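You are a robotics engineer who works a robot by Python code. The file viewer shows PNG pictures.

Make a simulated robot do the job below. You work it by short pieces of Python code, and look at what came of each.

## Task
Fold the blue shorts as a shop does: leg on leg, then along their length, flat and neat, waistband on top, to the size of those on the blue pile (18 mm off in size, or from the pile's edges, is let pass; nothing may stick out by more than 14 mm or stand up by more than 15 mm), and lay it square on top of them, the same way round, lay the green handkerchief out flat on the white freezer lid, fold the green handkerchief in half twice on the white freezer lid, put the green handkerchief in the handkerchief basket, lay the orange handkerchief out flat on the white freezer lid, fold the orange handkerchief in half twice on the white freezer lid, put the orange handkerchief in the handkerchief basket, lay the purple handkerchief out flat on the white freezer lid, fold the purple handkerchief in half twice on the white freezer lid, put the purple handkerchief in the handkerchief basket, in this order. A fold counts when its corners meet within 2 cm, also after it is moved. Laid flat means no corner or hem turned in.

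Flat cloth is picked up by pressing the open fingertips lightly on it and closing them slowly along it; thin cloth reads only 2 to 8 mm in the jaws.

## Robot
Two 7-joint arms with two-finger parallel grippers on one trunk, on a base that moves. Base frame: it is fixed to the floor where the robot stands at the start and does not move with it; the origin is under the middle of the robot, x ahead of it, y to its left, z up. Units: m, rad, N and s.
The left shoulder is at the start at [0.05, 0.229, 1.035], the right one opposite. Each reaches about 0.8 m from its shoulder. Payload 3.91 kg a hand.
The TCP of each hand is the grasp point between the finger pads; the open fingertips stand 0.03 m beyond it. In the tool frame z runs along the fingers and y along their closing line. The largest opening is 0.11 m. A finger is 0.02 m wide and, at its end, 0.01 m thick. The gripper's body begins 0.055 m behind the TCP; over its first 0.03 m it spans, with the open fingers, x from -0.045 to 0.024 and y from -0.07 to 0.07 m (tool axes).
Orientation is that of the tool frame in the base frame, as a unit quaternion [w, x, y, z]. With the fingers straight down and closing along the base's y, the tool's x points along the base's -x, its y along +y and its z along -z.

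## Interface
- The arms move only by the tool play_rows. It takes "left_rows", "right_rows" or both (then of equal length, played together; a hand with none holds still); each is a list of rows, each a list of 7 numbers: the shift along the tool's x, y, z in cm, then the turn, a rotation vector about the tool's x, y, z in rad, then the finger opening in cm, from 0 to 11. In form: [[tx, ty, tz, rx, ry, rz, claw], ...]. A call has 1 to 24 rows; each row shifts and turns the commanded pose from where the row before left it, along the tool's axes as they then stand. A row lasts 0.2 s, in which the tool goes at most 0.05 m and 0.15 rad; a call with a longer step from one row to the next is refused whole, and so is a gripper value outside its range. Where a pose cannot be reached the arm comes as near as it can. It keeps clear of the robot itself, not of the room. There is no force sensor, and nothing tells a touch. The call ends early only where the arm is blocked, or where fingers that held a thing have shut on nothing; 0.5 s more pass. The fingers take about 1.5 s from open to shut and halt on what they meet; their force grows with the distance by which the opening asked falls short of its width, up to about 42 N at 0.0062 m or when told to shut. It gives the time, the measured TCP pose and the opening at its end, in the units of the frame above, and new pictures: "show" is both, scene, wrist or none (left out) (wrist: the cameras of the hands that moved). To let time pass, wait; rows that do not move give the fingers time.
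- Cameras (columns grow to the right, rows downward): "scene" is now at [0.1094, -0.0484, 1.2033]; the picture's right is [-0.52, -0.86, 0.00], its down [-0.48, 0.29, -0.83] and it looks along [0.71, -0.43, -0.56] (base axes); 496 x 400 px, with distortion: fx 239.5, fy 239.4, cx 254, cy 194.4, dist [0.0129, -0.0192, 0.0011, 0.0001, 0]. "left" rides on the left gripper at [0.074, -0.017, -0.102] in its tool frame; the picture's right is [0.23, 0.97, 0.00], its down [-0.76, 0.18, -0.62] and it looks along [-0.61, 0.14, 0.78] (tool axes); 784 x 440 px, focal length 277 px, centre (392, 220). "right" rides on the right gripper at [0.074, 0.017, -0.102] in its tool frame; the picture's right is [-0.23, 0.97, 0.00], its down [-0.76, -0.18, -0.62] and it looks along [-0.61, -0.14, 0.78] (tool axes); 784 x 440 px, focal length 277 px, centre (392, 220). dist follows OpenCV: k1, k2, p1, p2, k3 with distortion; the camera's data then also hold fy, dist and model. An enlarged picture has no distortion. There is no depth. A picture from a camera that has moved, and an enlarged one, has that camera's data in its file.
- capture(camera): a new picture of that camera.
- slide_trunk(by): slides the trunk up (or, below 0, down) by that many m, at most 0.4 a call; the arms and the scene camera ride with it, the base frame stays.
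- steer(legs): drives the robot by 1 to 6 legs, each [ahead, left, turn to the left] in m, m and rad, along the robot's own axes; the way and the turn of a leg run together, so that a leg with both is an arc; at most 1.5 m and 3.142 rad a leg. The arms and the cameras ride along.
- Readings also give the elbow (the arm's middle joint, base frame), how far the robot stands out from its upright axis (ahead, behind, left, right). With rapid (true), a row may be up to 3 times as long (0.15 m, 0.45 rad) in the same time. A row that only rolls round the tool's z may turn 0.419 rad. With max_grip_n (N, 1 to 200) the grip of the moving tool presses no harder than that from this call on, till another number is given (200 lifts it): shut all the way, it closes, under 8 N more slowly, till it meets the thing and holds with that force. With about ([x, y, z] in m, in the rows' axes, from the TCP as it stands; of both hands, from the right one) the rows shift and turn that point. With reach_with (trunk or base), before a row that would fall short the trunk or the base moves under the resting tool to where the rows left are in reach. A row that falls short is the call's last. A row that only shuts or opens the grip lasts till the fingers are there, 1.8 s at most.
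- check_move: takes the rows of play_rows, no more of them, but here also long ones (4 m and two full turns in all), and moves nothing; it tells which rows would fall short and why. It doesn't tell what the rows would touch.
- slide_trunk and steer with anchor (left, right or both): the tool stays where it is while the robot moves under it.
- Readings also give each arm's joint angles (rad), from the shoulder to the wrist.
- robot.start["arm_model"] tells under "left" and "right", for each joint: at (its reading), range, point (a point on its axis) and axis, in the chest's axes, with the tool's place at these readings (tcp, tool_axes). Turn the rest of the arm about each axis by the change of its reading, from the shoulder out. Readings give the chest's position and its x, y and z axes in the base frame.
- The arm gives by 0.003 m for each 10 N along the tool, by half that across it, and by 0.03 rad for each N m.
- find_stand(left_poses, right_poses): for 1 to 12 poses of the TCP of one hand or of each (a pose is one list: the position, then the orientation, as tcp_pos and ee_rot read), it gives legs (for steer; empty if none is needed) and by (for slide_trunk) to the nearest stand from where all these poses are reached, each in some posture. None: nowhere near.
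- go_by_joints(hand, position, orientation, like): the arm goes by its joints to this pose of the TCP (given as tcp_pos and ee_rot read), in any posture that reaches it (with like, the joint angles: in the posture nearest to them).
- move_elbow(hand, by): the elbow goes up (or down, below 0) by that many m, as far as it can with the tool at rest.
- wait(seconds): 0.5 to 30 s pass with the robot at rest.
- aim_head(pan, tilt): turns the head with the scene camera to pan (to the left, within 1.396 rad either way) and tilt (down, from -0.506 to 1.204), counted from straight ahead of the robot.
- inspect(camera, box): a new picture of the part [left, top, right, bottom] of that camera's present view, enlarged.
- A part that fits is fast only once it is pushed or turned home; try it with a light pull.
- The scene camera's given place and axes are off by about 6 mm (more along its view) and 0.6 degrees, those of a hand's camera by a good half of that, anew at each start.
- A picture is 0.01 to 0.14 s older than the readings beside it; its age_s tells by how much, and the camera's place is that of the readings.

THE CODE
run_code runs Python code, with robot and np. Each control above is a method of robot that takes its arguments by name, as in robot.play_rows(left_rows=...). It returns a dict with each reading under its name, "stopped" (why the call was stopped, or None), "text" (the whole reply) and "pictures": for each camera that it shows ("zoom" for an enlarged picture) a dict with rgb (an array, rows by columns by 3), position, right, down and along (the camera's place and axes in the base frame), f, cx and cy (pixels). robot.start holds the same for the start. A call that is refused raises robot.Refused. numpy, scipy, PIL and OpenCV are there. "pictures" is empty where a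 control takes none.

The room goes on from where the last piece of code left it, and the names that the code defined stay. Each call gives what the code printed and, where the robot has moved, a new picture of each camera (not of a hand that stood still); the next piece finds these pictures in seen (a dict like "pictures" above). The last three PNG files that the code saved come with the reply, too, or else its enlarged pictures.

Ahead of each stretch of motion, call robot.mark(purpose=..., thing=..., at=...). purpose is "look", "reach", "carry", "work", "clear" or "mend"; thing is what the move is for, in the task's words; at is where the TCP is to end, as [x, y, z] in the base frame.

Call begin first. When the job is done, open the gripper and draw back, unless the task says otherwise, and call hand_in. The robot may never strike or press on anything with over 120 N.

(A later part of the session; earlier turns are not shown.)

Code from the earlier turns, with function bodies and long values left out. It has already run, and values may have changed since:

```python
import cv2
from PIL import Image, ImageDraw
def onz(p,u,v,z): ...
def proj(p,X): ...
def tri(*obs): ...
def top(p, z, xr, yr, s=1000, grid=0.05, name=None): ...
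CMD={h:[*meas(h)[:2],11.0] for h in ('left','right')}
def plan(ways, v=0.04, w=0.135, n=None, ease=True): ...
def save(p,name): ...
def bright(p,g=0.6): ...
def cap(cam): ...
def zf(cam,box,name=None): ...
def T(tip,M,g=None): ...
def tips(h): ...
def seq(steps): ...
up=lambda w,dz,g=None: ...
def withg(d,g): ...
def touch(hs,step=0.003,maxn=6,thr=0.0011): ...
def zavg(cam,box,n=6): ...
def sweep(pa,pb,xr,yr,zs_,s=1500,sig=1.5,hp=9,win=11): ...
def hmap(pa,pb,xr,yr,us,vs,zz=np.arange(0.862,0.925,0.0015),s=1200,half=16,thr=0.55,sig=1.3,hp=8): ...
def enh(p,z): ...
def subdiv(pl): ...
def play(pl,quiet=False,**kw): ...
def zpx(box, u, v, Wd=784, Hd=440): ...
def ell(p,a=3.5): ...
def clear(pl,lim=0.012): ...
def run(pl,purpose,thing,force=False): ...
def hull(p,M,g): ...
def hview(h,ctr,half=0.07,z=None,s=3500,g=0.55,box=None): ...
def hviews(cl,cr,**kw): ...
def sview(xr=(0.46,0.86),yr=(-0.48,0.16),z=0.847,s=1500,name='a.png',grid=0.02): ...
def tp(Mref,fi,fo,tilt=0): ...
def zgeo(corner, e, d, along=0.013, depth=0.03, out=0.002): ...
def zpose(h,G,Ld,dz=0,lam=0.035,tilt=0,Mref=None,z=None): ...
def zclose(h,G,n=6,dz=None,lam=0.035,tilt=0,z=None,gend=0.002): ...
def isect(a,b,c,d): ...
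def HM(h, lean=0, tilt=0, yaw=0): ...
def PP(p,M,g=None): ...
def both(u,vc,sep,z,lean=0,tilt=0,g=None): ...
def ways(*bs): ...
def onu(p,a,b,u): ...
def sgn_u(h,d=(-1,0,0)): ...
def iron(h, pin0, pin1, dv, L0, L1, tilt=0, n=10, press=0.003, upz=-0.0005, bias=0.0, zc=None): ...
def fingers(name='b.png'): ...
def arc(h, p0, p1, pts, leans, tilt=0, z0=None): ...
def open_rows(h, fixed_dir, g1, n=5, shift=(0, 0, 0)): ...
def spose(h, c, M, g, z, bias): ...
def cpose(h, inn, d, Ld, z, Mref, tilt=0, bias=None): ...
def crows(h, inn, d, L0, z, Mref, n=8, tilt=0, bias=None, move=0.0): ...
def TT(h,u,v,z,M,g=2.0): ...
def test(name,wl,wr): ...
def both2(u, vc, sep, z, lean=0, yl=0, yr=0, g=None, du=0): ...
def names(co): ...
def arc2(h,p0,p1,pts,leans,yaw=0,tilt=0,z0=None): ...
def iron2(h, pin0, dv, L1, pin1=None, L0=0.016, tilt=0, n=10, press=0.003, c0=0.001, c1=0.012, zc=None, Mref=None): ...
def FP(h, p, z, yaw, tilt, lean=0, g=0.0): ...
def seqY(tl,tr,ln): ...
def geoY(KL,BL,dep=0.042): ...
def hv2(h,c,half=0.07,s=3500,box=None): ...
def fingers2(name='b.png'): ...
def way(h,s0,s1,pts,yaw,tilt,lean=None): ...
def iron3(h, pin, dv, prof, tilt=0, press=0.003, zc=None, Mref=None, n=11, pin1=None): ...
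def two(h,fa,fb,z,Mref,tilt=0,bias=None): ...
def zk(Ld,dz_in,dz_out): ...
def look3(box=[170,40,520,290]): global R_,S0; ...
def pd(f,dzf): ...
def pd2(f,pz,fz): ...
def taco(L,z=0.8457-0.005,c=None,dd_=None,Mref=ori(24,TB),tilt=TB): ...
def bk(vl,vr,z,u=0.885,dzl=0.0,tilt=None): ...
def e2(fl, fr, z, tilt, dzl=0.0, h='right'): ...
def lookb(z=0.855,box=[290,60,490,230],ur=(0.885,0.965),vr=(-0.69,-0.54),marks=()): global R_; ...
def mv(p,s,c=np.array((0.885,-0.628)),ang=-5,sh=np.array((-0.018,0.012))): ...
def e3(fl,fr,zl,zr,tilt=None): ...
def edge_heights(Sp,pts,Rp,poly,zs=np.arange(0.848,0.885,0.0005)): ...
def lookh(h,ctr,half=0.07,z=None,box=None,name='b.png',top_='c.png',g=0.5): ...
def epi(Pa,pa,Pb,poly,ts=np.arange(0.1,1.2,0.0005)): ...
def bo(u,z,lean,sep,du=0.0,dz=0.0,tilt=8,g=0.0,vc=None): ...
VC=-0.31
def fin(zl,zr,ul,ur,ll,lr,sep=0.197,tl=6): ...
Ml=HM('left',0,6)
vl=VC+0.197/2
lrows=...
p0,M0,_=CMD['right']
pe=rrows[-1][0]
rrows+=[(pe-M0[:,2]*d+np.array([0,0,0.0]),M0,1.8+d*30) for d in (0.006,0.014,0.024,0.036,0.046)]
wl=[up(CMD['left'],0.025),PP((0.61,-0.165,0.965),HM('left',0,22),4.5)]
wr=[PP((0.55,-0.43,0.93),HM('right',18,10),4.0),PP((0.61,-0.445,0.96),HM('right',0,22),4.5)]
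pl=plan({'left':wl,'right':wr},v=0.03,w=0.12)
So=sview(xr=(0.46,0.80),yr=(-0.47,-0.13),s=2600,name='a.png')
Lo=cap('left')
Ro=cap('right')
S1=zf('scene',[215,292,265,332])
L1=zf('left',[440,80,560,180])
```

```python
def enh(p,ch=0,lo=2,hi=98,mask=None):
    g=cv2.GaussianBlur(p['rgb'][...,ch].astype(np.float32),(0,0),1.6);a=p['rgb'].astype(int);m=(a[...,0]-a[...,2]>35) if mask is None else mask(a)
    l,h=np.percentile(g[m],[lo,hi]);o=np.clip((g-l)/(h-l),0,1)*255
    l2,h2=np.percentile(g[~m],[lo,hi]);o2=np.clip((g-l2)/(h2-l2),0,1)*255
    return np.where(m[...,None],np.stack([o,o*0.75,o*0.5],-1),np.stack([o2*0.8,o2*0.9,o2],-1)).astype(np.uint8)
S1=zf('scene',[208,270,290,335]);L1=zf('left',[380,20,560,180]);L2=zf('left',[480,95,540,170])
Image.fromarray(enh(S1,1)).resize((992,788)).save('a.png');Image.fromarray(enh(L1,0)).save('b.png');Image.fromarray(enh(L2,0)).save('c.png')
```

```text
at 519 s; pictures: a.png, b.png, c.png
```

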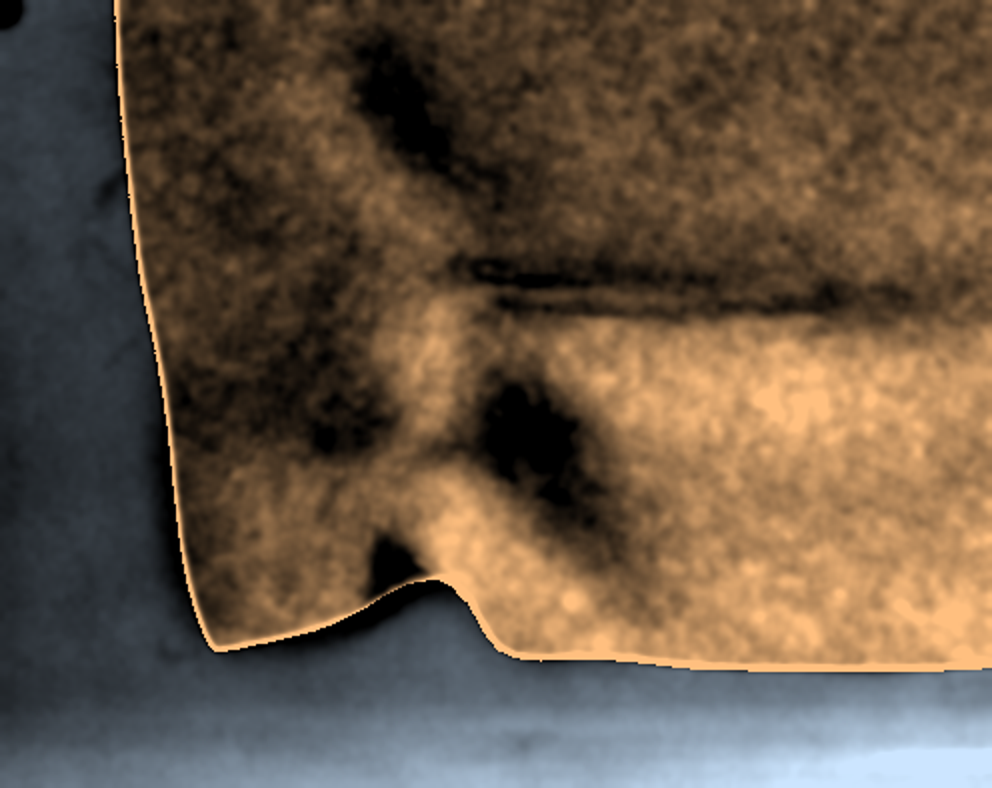

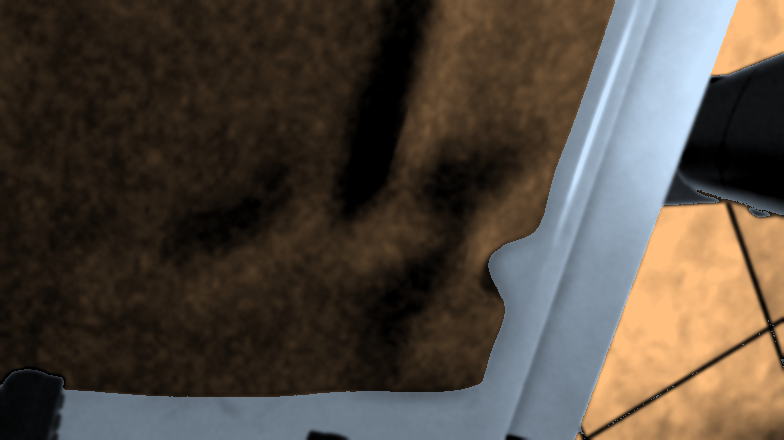

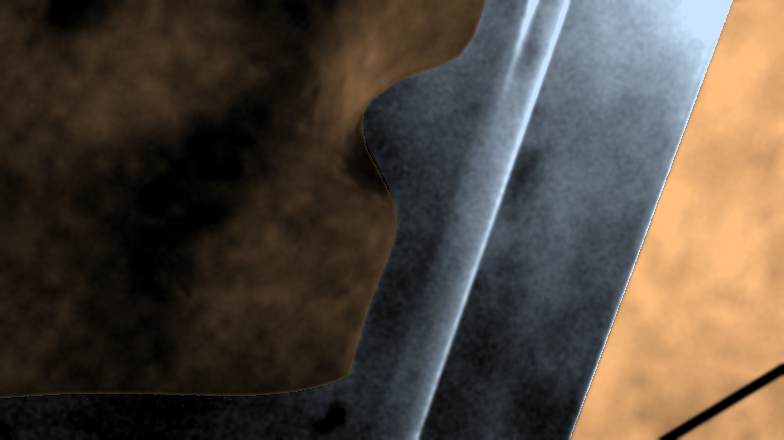

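```python
ZL,ZR=0.8537,0.8460
def pad(h,p,dz,yaw=0,g=0.4,tilt=0): return T((*p,(ZL if h=='left' else ZR)+dz),HM(h,0,tilt,yaw),g)
a0,a1=np.array((0.510,-0.205)),np.array((0.529,-0.188));b0,b1=np.array((0.714,-0.360)),np.array((0.733,-0.393))
ss=[0,0.15,0.32,0.5,0.68,0.85,1,1]
pl=seq([({'left':[pad('left',a0+(0.01,0.005),0.035),pad('left',a0,0.012),pad('left',a0,-0.004)],'right':[pad('right',b0+(-0.01,-0.01),0.04,7),pad('right',b0,0.012,7),pad('right',b0,-0.004,7)]},dict(v=0.028,w=0.12)),
 ({'left':[pad('left',a0+(a1-a0)*s**1.4,-0.004) for s in ss],'right':[pad('right',b0+(b1-b0)*s,-0.004,7-7*s) for s in ss]},dict(raw=True))])
ok=run(pl,'work','orange handkerchief')
So=sview(xr=(0.46,0.80),yr=(-0.47,-0.13),s=2600,name='a.png')
L1=cap('left');Image.fromarray(enh(L1,0)).save('b.png')
```

```text
ok 15 {'hands': 0.072}
right pos [ 0.7324 -0.392   0.8751] err mm [-0.6  1.   3.1] rot err 0.002 gap 0.0041 q [1.52, 0.319, -2.065, 1.108, -1.372, 1.093, -0.822] elb [ 0.5231 -0.5609  1.1991]
left pos [ 0.5275 -0.1882  0.8838] err mm [-1.5 -0.2  4.1] rot err 0.003 gap 0.0043 q [1.511, 0.414, -2.016, 1.95, -1.812, 1.157, 0.028] elb [0.5165 0.086  1.198 ]
base [ 0.1739 -0.255 ] -0.002 chest z 1.2233 out [0.62, 0.3, 0.4, 0.38] t 522.1
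at 522 s; pictures: scene, right, left, a.png, b.png
```

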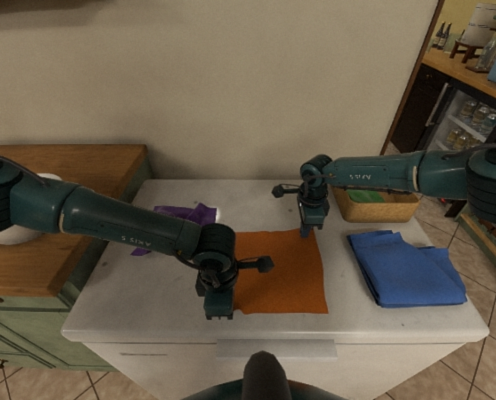

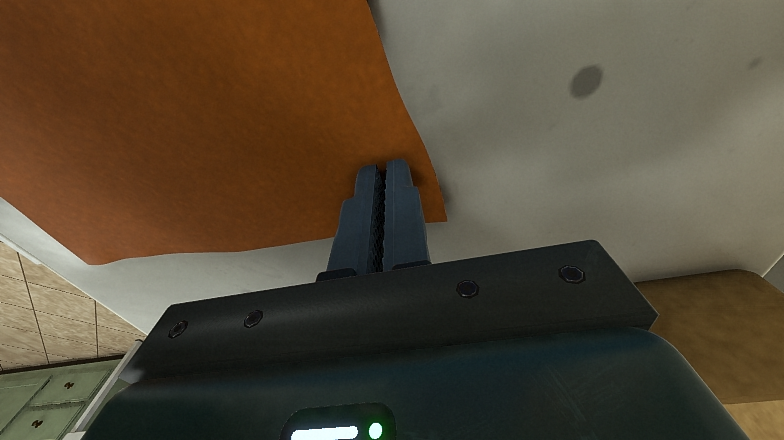

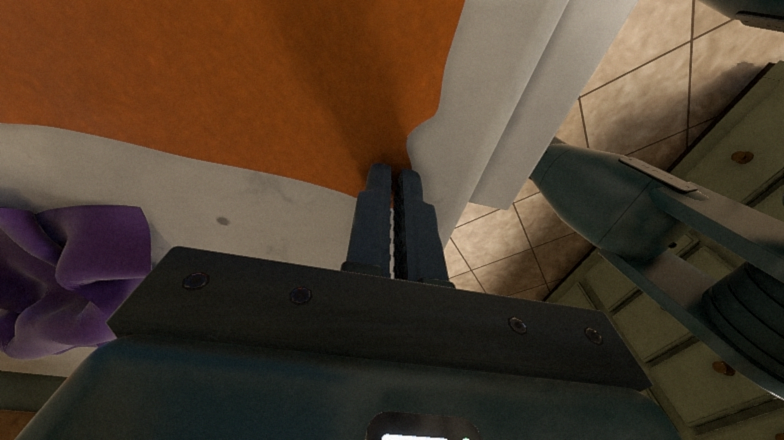

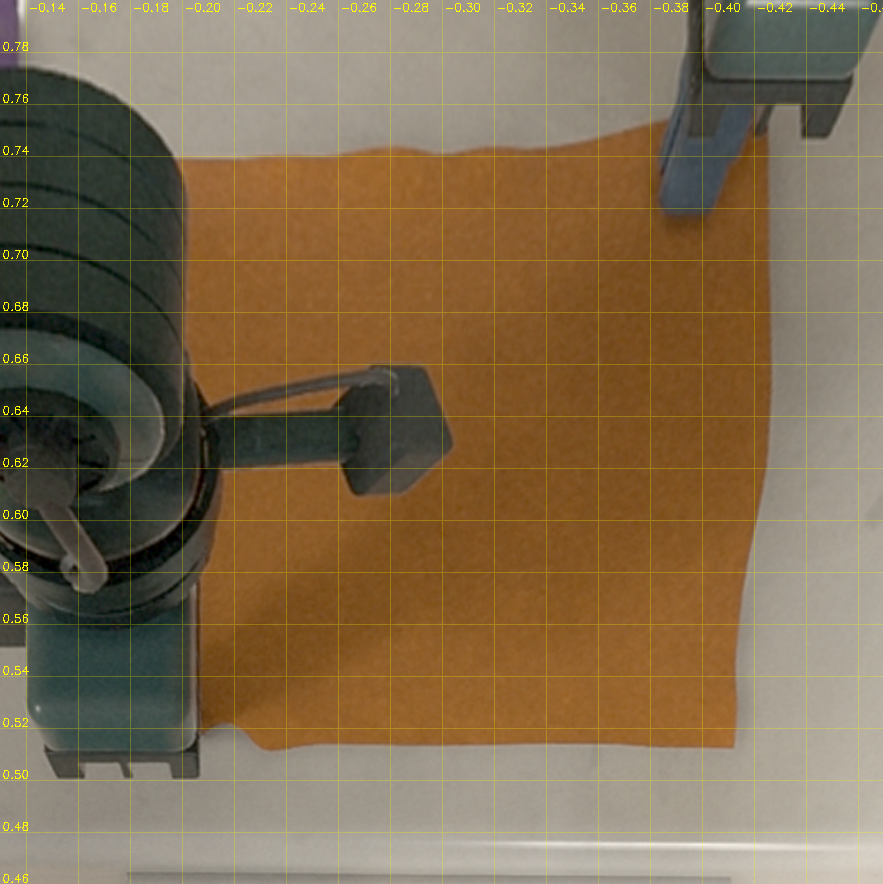

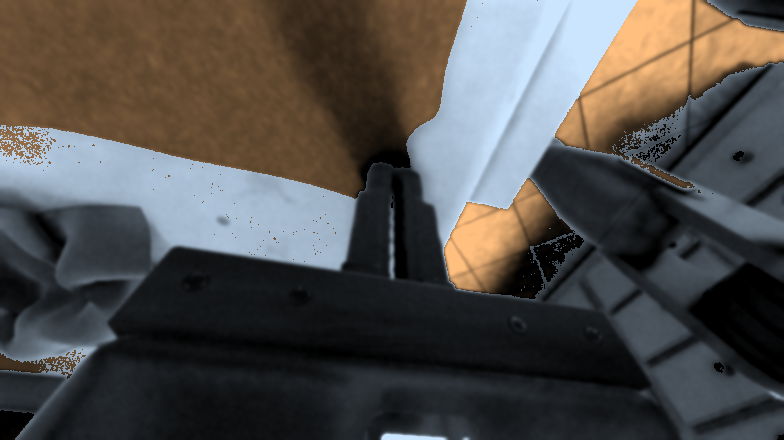

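```python
wl=[up(CMD['left'],0.02),PP((0.63,-0.165,0.95),HM('left',0,18),4.5)]
wr=[up(CMD['right'],0.02),PP((0.63,-0.44,0.945),HM('right',0,18),4.5)]
pl=plan({'left':wl,'right':wr},v=0.03,w=0.12);ok=run(pl,'reach','orange handkerchief')
def views3(ur=(0.48,0.80),vr=(-0.46,-0.13),s=2600):
    global So,Lo,Ro
    So=sview(xr=ur,yr=vr,s=s,name='a.png');Lo=cap('left');Ro=cap('right');vm=sum(vr)/2
    Image.fromarray(np.hstack([top(bright(Lo,0.6),0.8545,ur,(vm+0.02,vr[1]),s=s,grid=0.02),top(bright(Ro,0.55),0.8465,ur,(vr[0],vm-0.02),s=s,grid=0.02)])).save('b.png')
views3();Image.fromarray(enh(So,1)).resize((992,788)).save('c.png')
```

```text
ok 6 {'hands': 0.105}
left pos [ 0.629  -0.1547  0.9793] err mm [-1.   1.1  0.8] rot err 0.008 gap 0.0452 q [1.599, 0.675, -1.805, 1.778, -1.435, 1.082, -0.524] elb [0.4804 0.1561 1.225 ]
right pos [ 0.6297 -0.4489  0.9749] err mm [-0.3  0.4  1.4] rot err 0.005 gap 0.0452 q [1.738, 0.899, -2.007, 1.796, -1.297, 1.019, -0.813] elb [ 0.43   -0.7123  1.249 ]
base [ 0.1739 -0.255 ] -0.002 chest z 1.223 out [0.51, 0.3, 0.48, 0.53] t 523.9
at 524 s; pictures: scene, right, left, a.png, b.png, c.png
```

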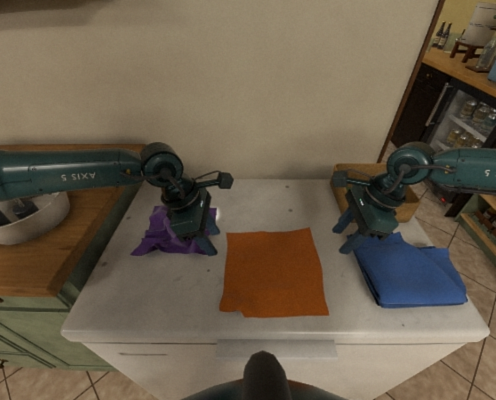

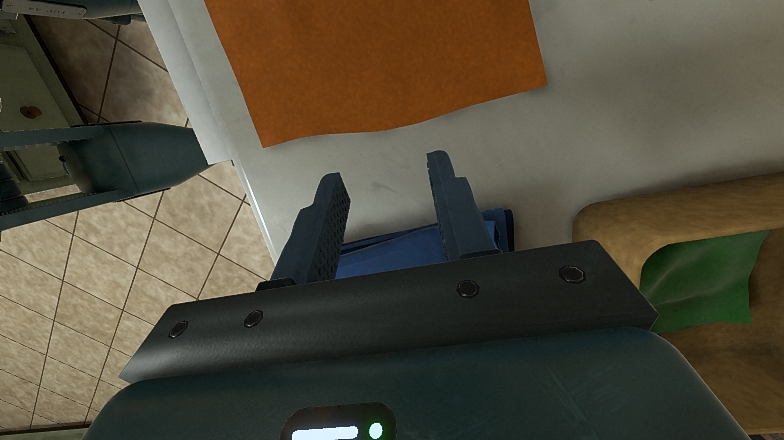

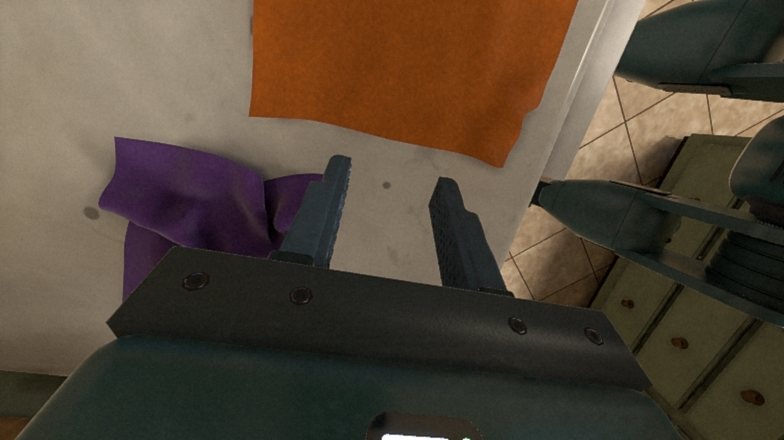

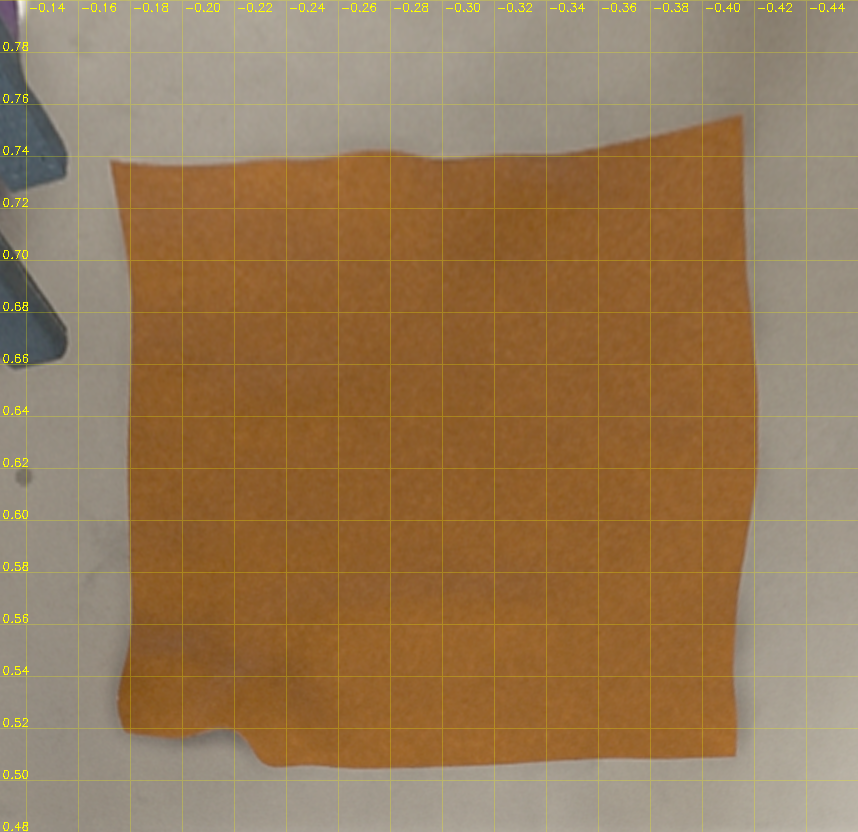

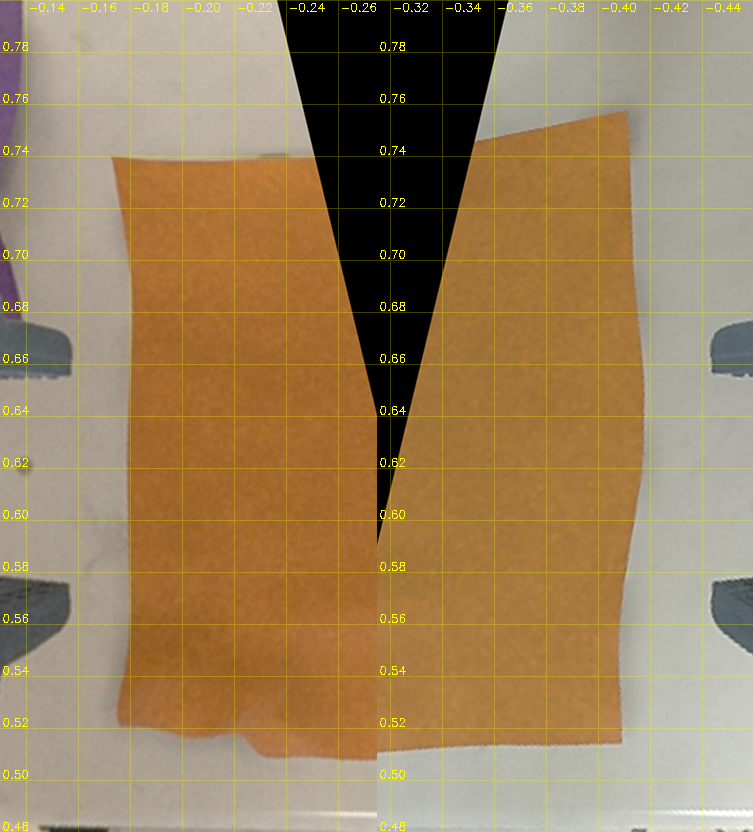

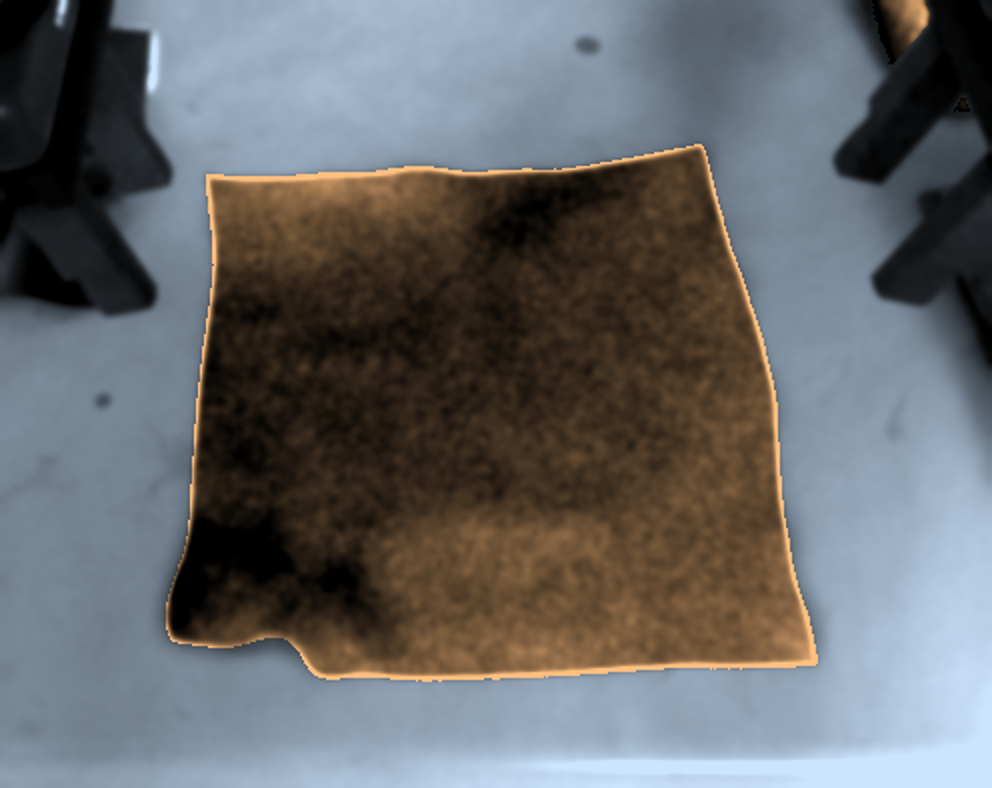

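```python
S1=zf('scene',[212,290,256,325]);save(bright(S1,0.55),'a.png');L1=zf('left',[455,85,560,180]);save(bright(L1,0.65),'b.png')
print(L1['position'])
```

```text
[ 0.6465 -0.1963  1.0978]
at 524 s; pictures: a.png, b.png
```

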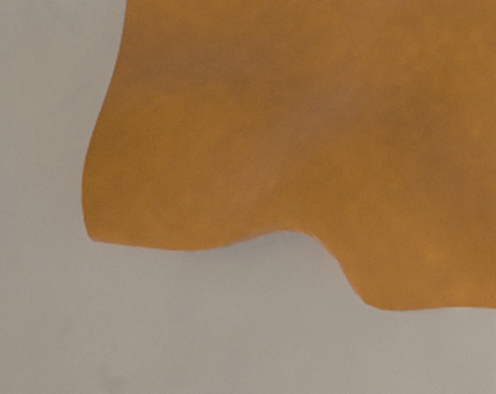

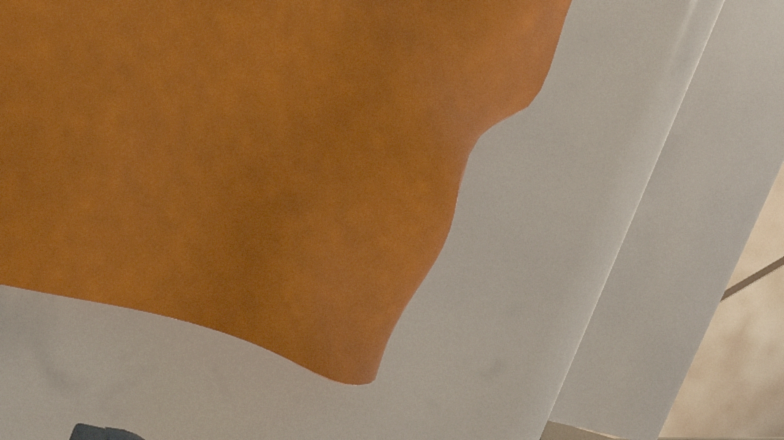

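```python
pl=plan({'left':[PP((0.545,-0.075,0.905),HM('left',0,58),4.5)]},v=0.035,w=0.13);ok=run(pl,'look','orange handkerchief')
L0_=cap('left');x,y=proj(L0_,[(0.53,-0.185,0.857)])[0];L1=zf('left',[x-70,max(0,y-45),x+70,max(0,y-45)+80]);save(bright(L1,0.65),'b.png');print(L1['position'],x,y)
```

```text
ok 6 {'hands': 0.198}
left pos [ 0.5437 -0.0478  0.9228] err mm [-1.3  1.7  1.9] rot err 0.005 gap 0.0452 q [1.009, 1.255, -1.569, 1.854, -0.695, 0.777, -1.669] elb [0.3246 0.266  1.1619]
base [ 0.1739 -0.255 ] -0.002 chest z 1.2231 out [0.51, 0.3, 0.58, 0.53] t 525.6
[ 0.561  -0.003   1.0407] 411.0914275798681 94.86661087195236
at 526 s; pictures: scene, left, b.png
```

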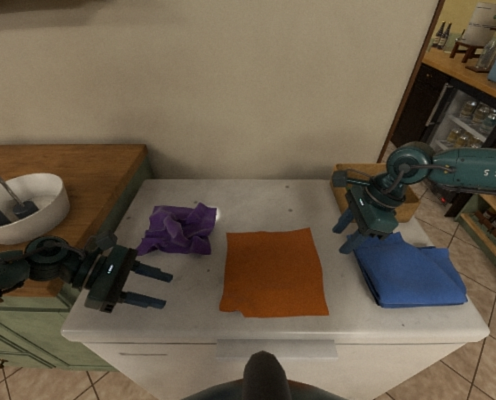

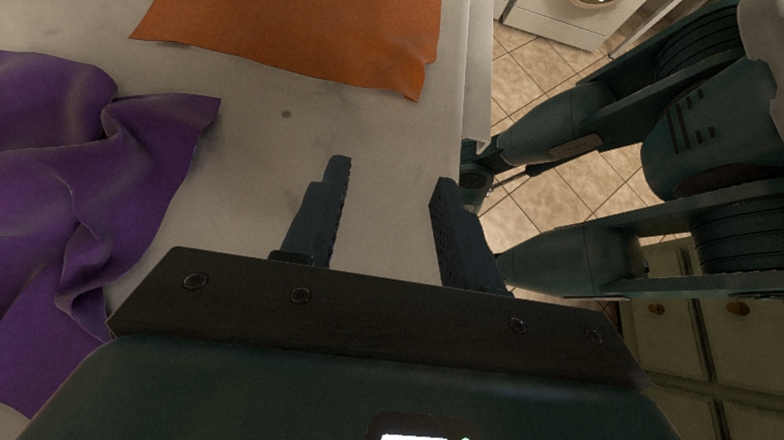

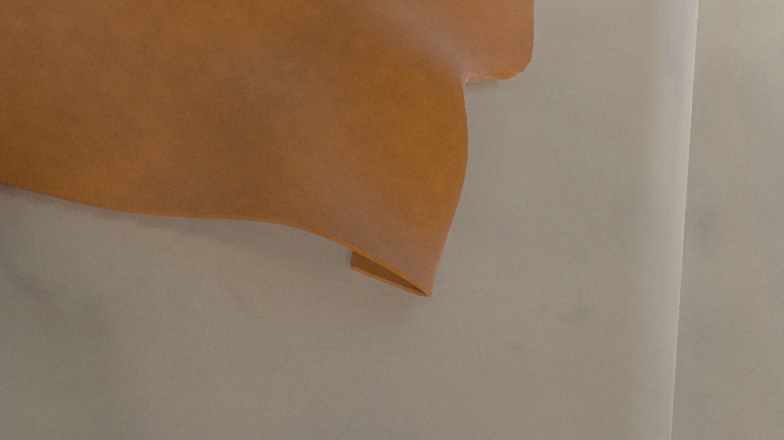

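```python
TH_=12;Mh=HM('right',0,TH_);vh=-0.204;inn=np.array((0.580,vh));L0=0.047
cp=lambda z:cpose('right',inn,(-1,0),L0,z,Mh,TH_)
pl=plan({'right':[PP((0.61,-0.27,0.925),HM('right',0,14),3.7),cp(0.868),cp(0.8415)]},v=0.03,w=0.12)
rows=crows('right',inn,(-1,0),L0,0.8415,Mh,n=8,tilt=TH_,move=0.3)
pl['right']+=rows[:4]
ok=run(pl,'mend','orange handkerchief')
L0_=cap('left');x,y=proj(L0_,[(0.58,-0.19,0.857)])[0];L1=zf('left',[x-100,max(0,y-65),x+100,max(0,y-65)+112]);save(bright(L1,0.65),'b.png')
R1=zf('right',[285,90,485,230]);save(bright(R1,0.55),'c.png')
```

```text
ok 14 {'hands': 0.093}
right pos [ 0.6011 -0.2094  0.8773] err mm [1.  0.8 4.7] rot err 0.005 gap 0.0168 q [1.548, 0.131, -2.068, 1.513, -1.508, 0.866, -0.222] elb [ 0.5341 -0.5041  1.207 ]
base [ 0.1739 -0.255 ] -0.002 chest z 1.223 out [0.48, 0.3, 0.58, 0.32] t 529.7
at 530 s; pictures: scene, right, b.png, c.png
```

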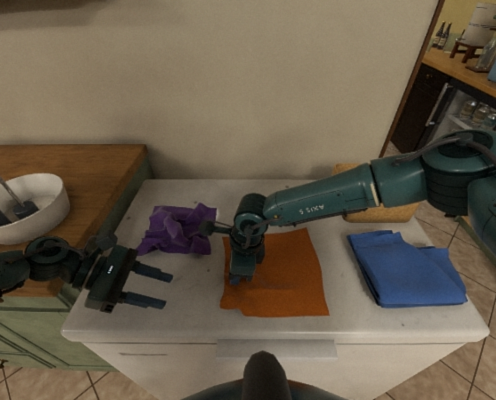

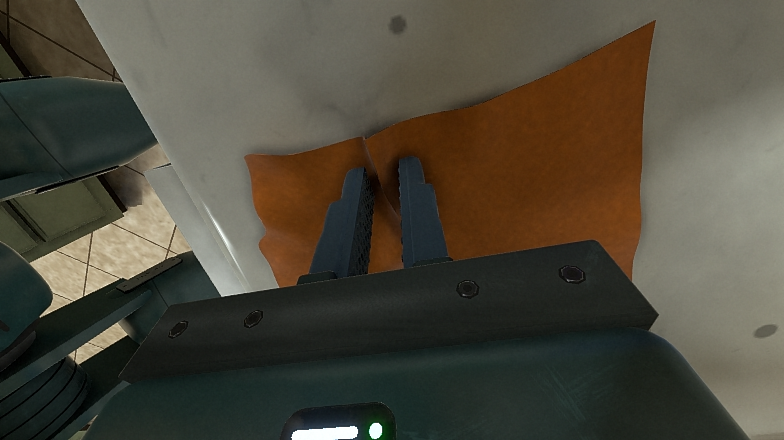

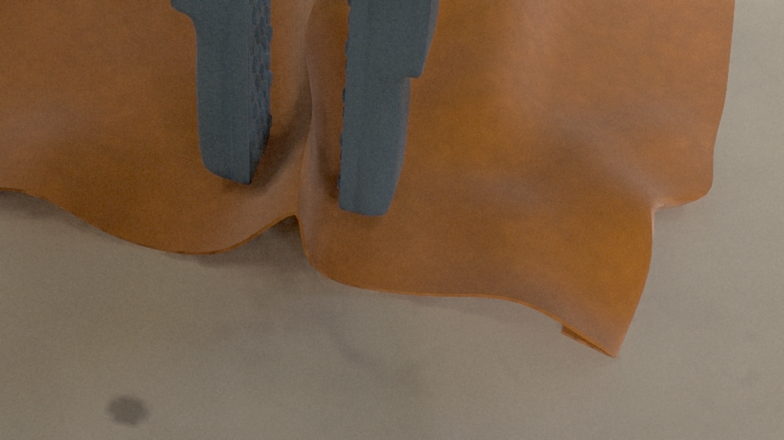

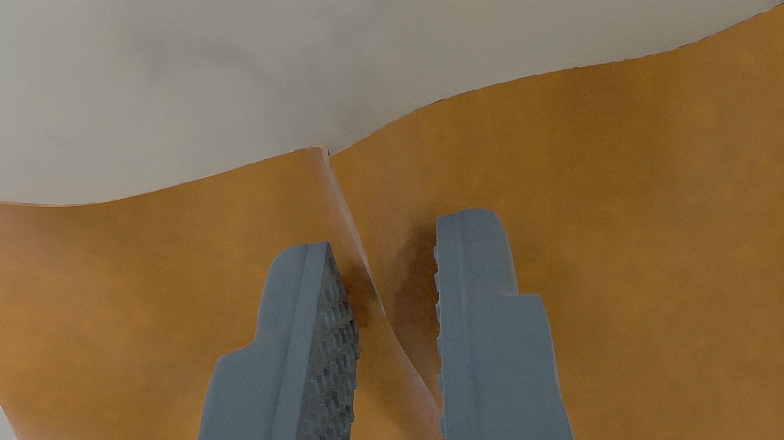

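```python
r=rows[4:];r=r+[(r[-1][0],r[-1][1],0.0)]
run({'right':r},'mend','orange handkerchief')
pl=plan({'right':[T((0.595,-0.208,0.875),HM('right',0,14),0.0),T((0.585,-0.222,0.942),HM('right',0,26),0.0)]},v=0.018);ok=run(pl,'mend','orange handkerchief')
L0_=cap('left');x,y=proj(L0_,[(0.58,-0.2,0.89)])[0];L1=zf('left',[x-130,max(0,y-70),x+130,max(0,y-70)+146]);save(bright(L1,0.65),'b.png')
S1=zf('scene',[195,225,335,335]);save(bright(S1,0.5),'a.png');R1=cap('right')
```

```text
ok 5 {'hands': 0.093}
right pos [ 0.5979 -0.2097  0.8773] err mm [0.5 0.5 4.7] rot err 0.01 gap 0.0017 q [1.553, 0.134, -2.073, 1.532, -1.522, 0.857, -0.201] elb [ 0.5336 -0.5053  1.2079]
base [ 0.1739 -0.255 ] -0.002 chest z 1.223 out [0.48, 0.3, 0.58, 0.32] t 531.7
ok 6 {'hands': 0.101}
right pos [ 0.5848 -0.2275  0.9739] err mm [-0.2 -0.4  1. ] rot err 0.008 gap 0.0017 q [1.681, 0.401, -1.95, 1.826, -1.454, 0.777, -0.234] elb [ 0.5157 -0.5846  1.2481]
base [ 0.1739 -0.255 ] -0.002 chest z 1.2228 out [0.46, 0.3, 0.58, 0.4] t 533.5
at 534 s; pictures: scene, right, b.png, a.png
```

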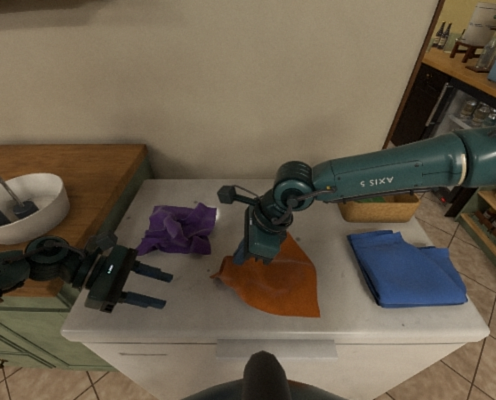

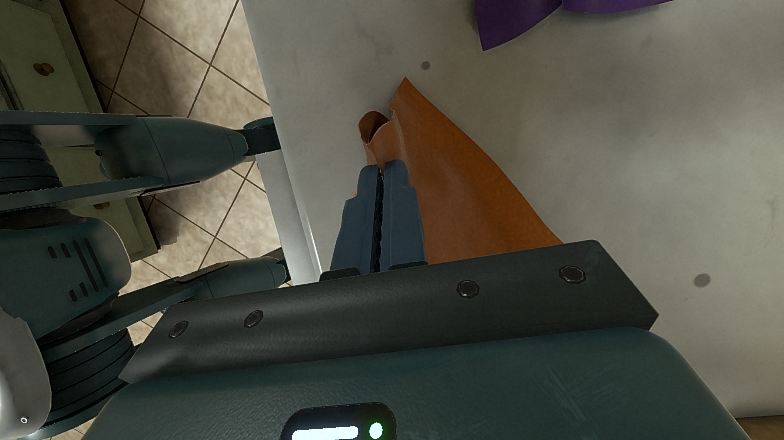

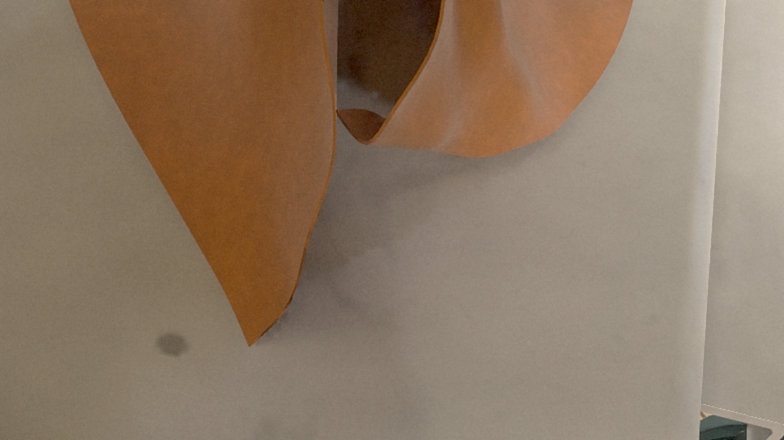

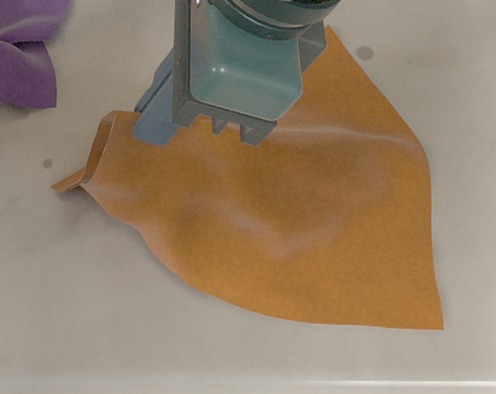

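```python
L1=zf('left',[300,0,460,90]);save(bright(L1,0.6),'b.png');R1=zf('right',[320,70,450,180]);save(bright(R1,0.55),'c.png');S1=zf('scene',[206,246,266,298]);save(bright(S1,0.5),'a.png')
print(L1['position'],R1['position'],tips('right'))
```

```text
[ 0.5616 -0.0041  1.0405] [ 0.6054 -0.2056  1.0977] (array([ 0.579 , -0.2144,  0.9469]), array([ 0.5907, -0.2144,  0.9469]))
at 534 s; pictures: b.png, c.png, a.png
```

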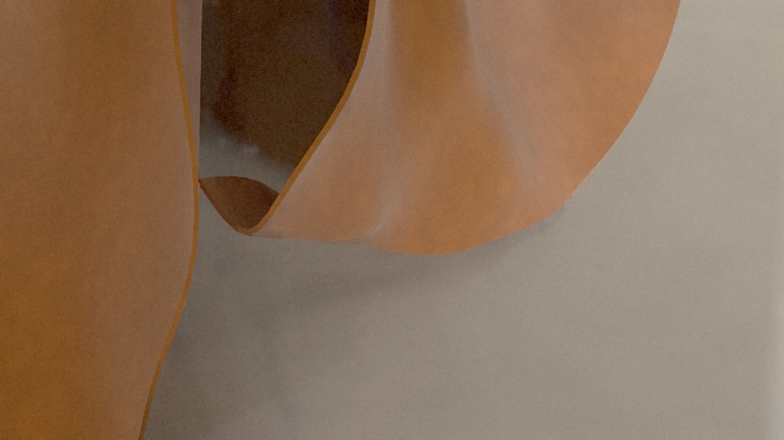

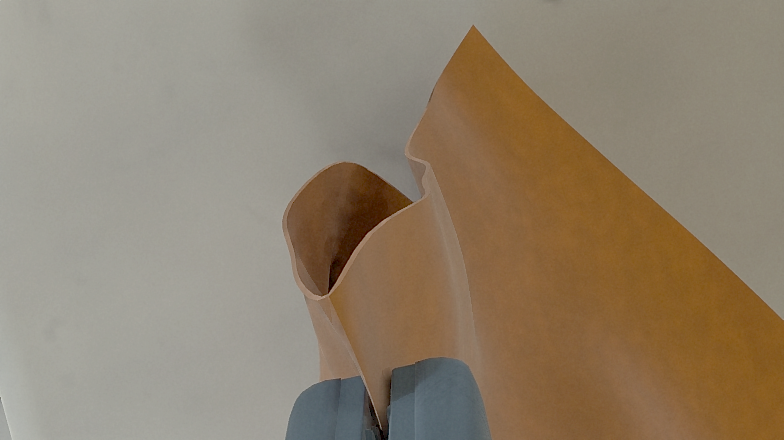

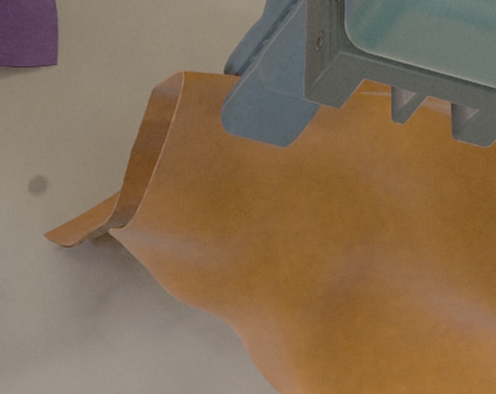

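```python
nearS=[(183,72),(176,125),(160,170),(137,213),(125,226),(110,230)]
nearR=[(320,298),(298,275),(284,222),(300,188),(335,163),(360,163),(413,203)]
for q in [(372,0),(358,65),(320,135),(280,195),(248,232),(199,181)]: print('near',q,epi(L1,q,S1,nearS),epi(L1,q,R1,nearR))
farR=[(320,298),(345,265),(370,228),(425,198),(428,163),(408,153),(432,98),(473,26)]
for q in [(175,0),(190,130),(196,230),(180,300),(142,439)]: print('far',q,epi(L1,q,R1,farR))
print('top',tri((S1,183,72),(R1,320,298)))
for q in [(235,177),(278,193)]: print(q,[np.round(onz(L1,*q,z),3) for z in (0.89,0.9)])
```

```text
near (372, 0) (array([ 0.5703, -0.1868,  0.9218]), np.float64(0.1)) (array([ 0.5704, -0.1888,  0.9205]), np.float64(11.4))
near (358, 65) (array([ 0.5709, -0.1846,  0.915 ]), np.float64(0.4)) (array([ 0.5709, -0.1858,  0.9141]), np.float64(0.1))
near (320, 135) (array([ 0.5746, -0.1826,  0.9058]), np.float64(0.6)) (array([ 0.574 , -0.1746,  0.9118]), np.float64(1.3))
near (280, 195) (array([ 0.579 , -0.181 ,  0.8969]), np.float64(0.5)) (array([ 0.5781, -0.1717,  0.9044]), np.float64(0.7))
near (248, 232) (array([ 0.583 , -0.1799,  0.8907]), np.float64(0.2)) (array([ 0.5819, -0.1708,  0.8984]), np.float64(0.5))
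near (199, 181) (array([ 0.5909, -0.1841,  0.8931]), np.float64(0.3)) (array([ 0.59  , -0.1787,  0.8975]), np.float64(0.5))
far (175, 0) (array([ 0.594 , -0.1813,  0.9186]), np.float64(0.7))
far (190, 130) (array([ 0.5916, -0.18  ,  0.9034]), np.float64(0.9))
far (196, 230) (array([ 0.5902, -0.1784,  0.8901]), np.float64(1.1))
far (180, 300) (array([ 0.5918, -0.175 ,  0.8806]), np.float64(0.0))
far (142, 439) (array([ 0.5944, -0.1589,  0.8688]), np.float64(0.1))
top (array([ 0.5818, -0.1967,  0.9603]), [0.001, 0.001])
(235, 177) [array([ 0.587, -0.191,  0.89 ]), array([ 0.585, -0.178,  0.9  ])]
(278, 193) [array([ 0.58, -0.19,  0.89]), array([ 0.579, -0.177,  0.9  ])]
at 534 s; pictures: none, as the robot has not moved
```

```python
Ms=HM('left',0,62,-8);fz=Ms[:,2];fy=Ms[:,1]*np.sign(Ms[0,1])
ff=np.array((0.578,-0.221,0.9045))      # far fingertip
g=3.2;cS=ff-fy*(g/200+0.005)
pl=plan({'left':[PP(cS-0.075*fz,Ms,g),PP(cS-0.05*fz,Ms,g)]},v=0.025);ok=run(pl,'mend','orange handkerchief')
L1=zf('left',[290,70,490,230]);save(bright(L1,0.6),'b.png');R1=zf('right',[300,30,470,180]);save(bright(R1,0.55),'c.png');print(clear({'left':[PP(cS,Ms,g),PP(cS-np.array([0,0,0.027]),Ms,0.4)]}))
```

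```text
ok 5 {'hands': 0.054}
left pos [ 0.5657 -0.1474  0.9429] err mm [-1.3  0.7  0.8] rot err 0.005 gap 0.0313 q [1.103, 0.977, -1.588, 1.792, -0.735, 0.773, -1.545] elb [0.3966 0.2235 1.1369]
base [ 0.1739 -0.255 ] -0.002 chest z 1.2234 out [0.46, 0.3, 0.54, 0.4] t 535.2
{'hands': 0.042}
at 535 s; pictures: scene, left, b.png, c.png
```

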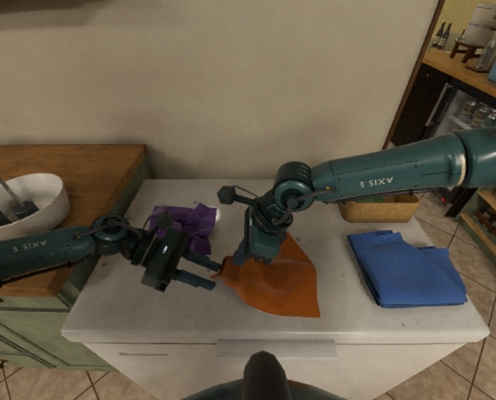

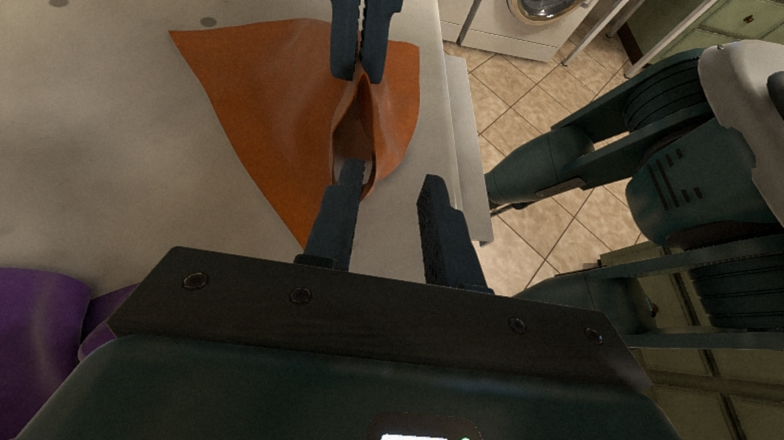

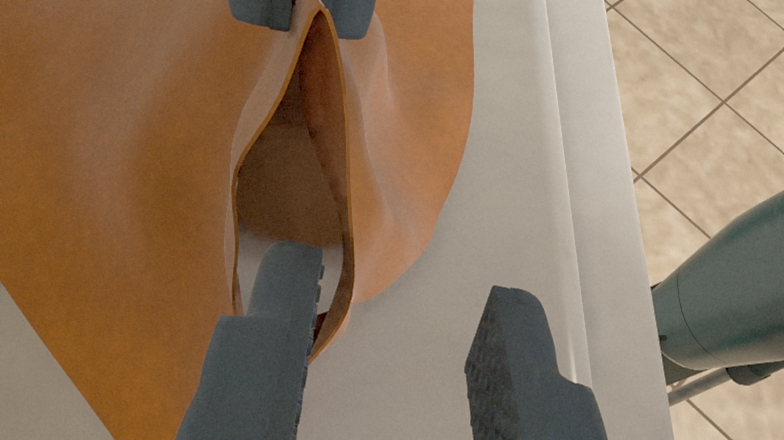

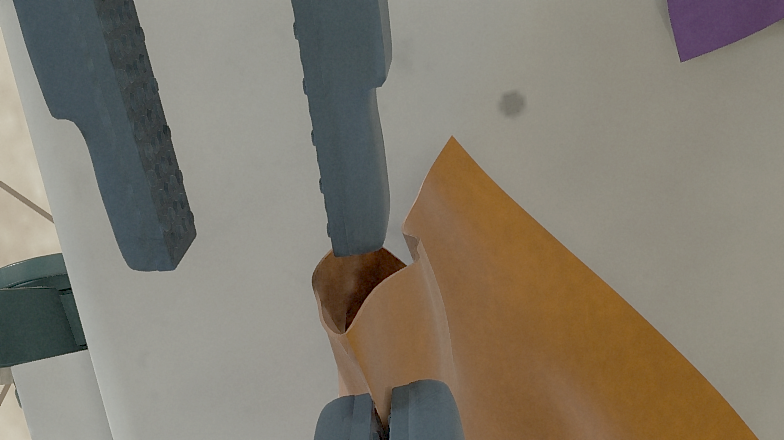

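```python
ff2=ff-fy*0.003
rows=[PP(cS-d*fz,Ms,g) for d in (0.038,0.025,0.012,0.0)]+[PP(ff+(ff2-ff)*s-fy*(gg/200+0.005),Ms,gg) for s,gg in ((0.25,2.5),(0.5,1.8),(0.75,1.1),(1,0.4))]
rows+=[(rows[-1][0]-np.array([0,0,0.001]),Ms,0.4)]
ok=run({'left':rows},'mend','orange handkerchief')
L1=zf('left',[290,70,490,230]);save(bright(L1,0.6),'b.png');R1=zf('right',[300,30,470,180]);save(bright(R1,0.55),'c.png');S1=zf('scene',[196,246,276,308]);save(bright(S1,0.5),'a.png')
```

```text
ok 9 {'hands': 0.041}
left pos [ 0.5712 -0.1923  0.9188] err mm [-0.6  1.   1.2] rot err 0.009 gap 0.0041 q [1.072, 0.836, -1.606, 1.726, -0.782, 0.696, -1.508] elb [0.4216 0.194  1.1162]
base [ 0.1739 -0.255 ] -0.002 chest z 1.2234 out [0.46, 0.3, 0.51, 0.4] t 537.4
at 537 s; pictures: scene, left, b.png, c.png, a.png
```

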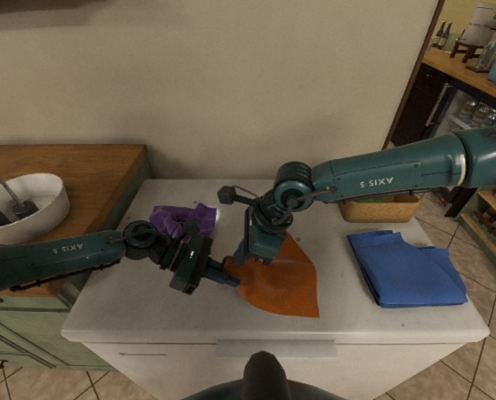

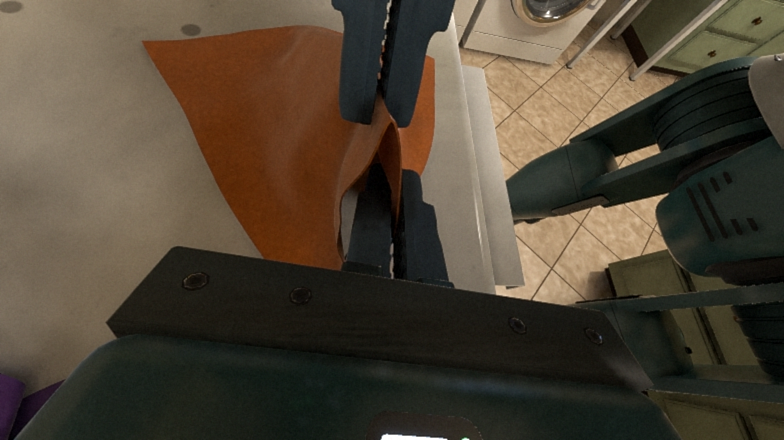

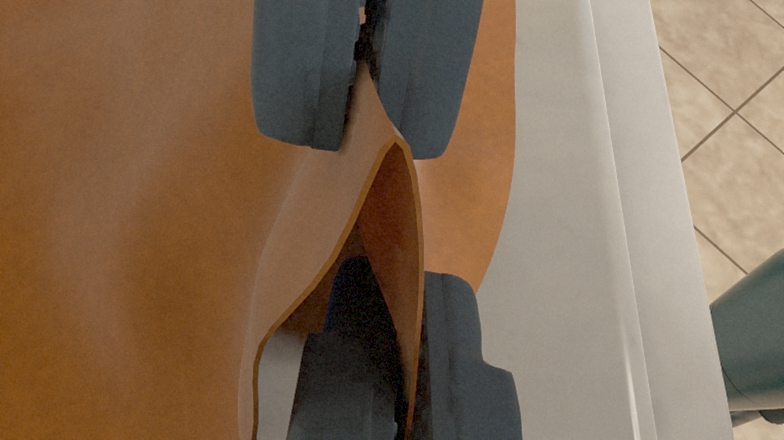

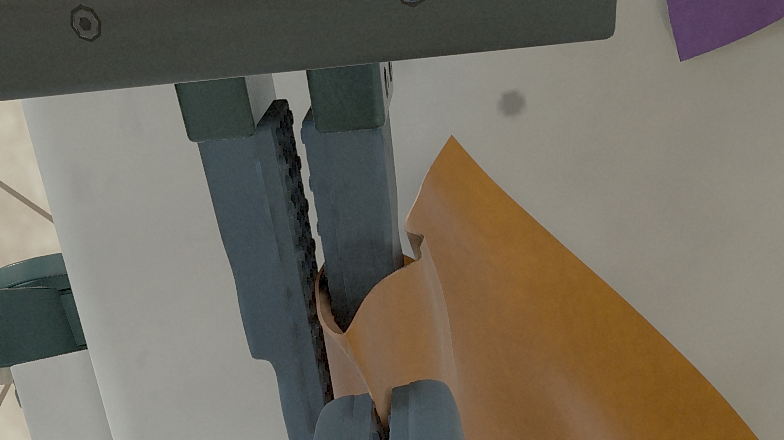

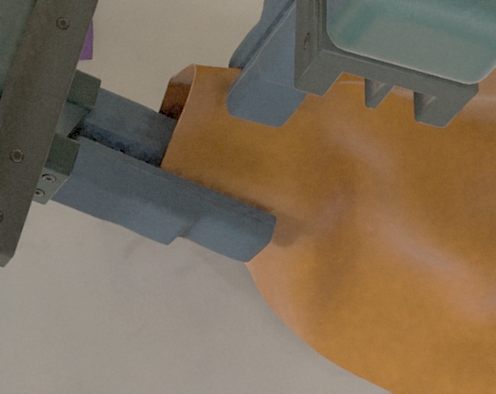

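```python
pL,ML,_=CMD['left'];pR,MR,_=CMD['right']
def st(dl,ul,dr,ur): return (pL+np.array([ul,0,-dl]),ML,0.4),(pR+np.array([ur,0,dr]),MR,0.0)
seqs=[st(0.005,0,0,0),st(0.011,0,0.001,0),st(0.017,0.002,0.002,-0.001),st(0.021,0.005,0.004,-0.003),st(0.024,0.009,0.006,-0.007),st(0.025,0.013,0.008,-0.012)]
ok=run({'left':[s[0] for s in seqs],'right':[s[1] for s in seqs]},'mend','orange handkerchief')
L1=zf('left',[290,50,490,250]);save(bright(L1,0.6),'b.png');R1=zf('right',[300,30,470,180]);save(bright(R1,0.55),'c.png');S1=zf('scene',[196,246,276,308]);save(bright(S1,0.5),'a.png')
```

```text
ok 6 {'hands': 0.048}
left pos [ 0.5844 -0.1923  0.8937] err mm [-0.4  1.1  1.1] rot err 0.007 gap 0.0041 q [1.035, 0.782, -1.604, 1.614, -0.742, 0.721, -1.593] elb [0.4277 0.1822 1.103 ]
right pos [ 0.5725 -0.2274  0.9813] err mm [-0.5 -0.3  0.4] rot err 0.008 gap 0.0017 q [1.702, 0.41, -1.95, 1.878, -1.475, 0.777, -0.182] elb [ 0.5144 -0.5872  1.2539]
base [ 0.1739 -0.255 ] -0.002 chest z 1.223 out [0.48, 0.3, 0.5, 0.4] t 539.1
at 539 s; pictures: scene, right, left, b.png, c.png, a.png
```

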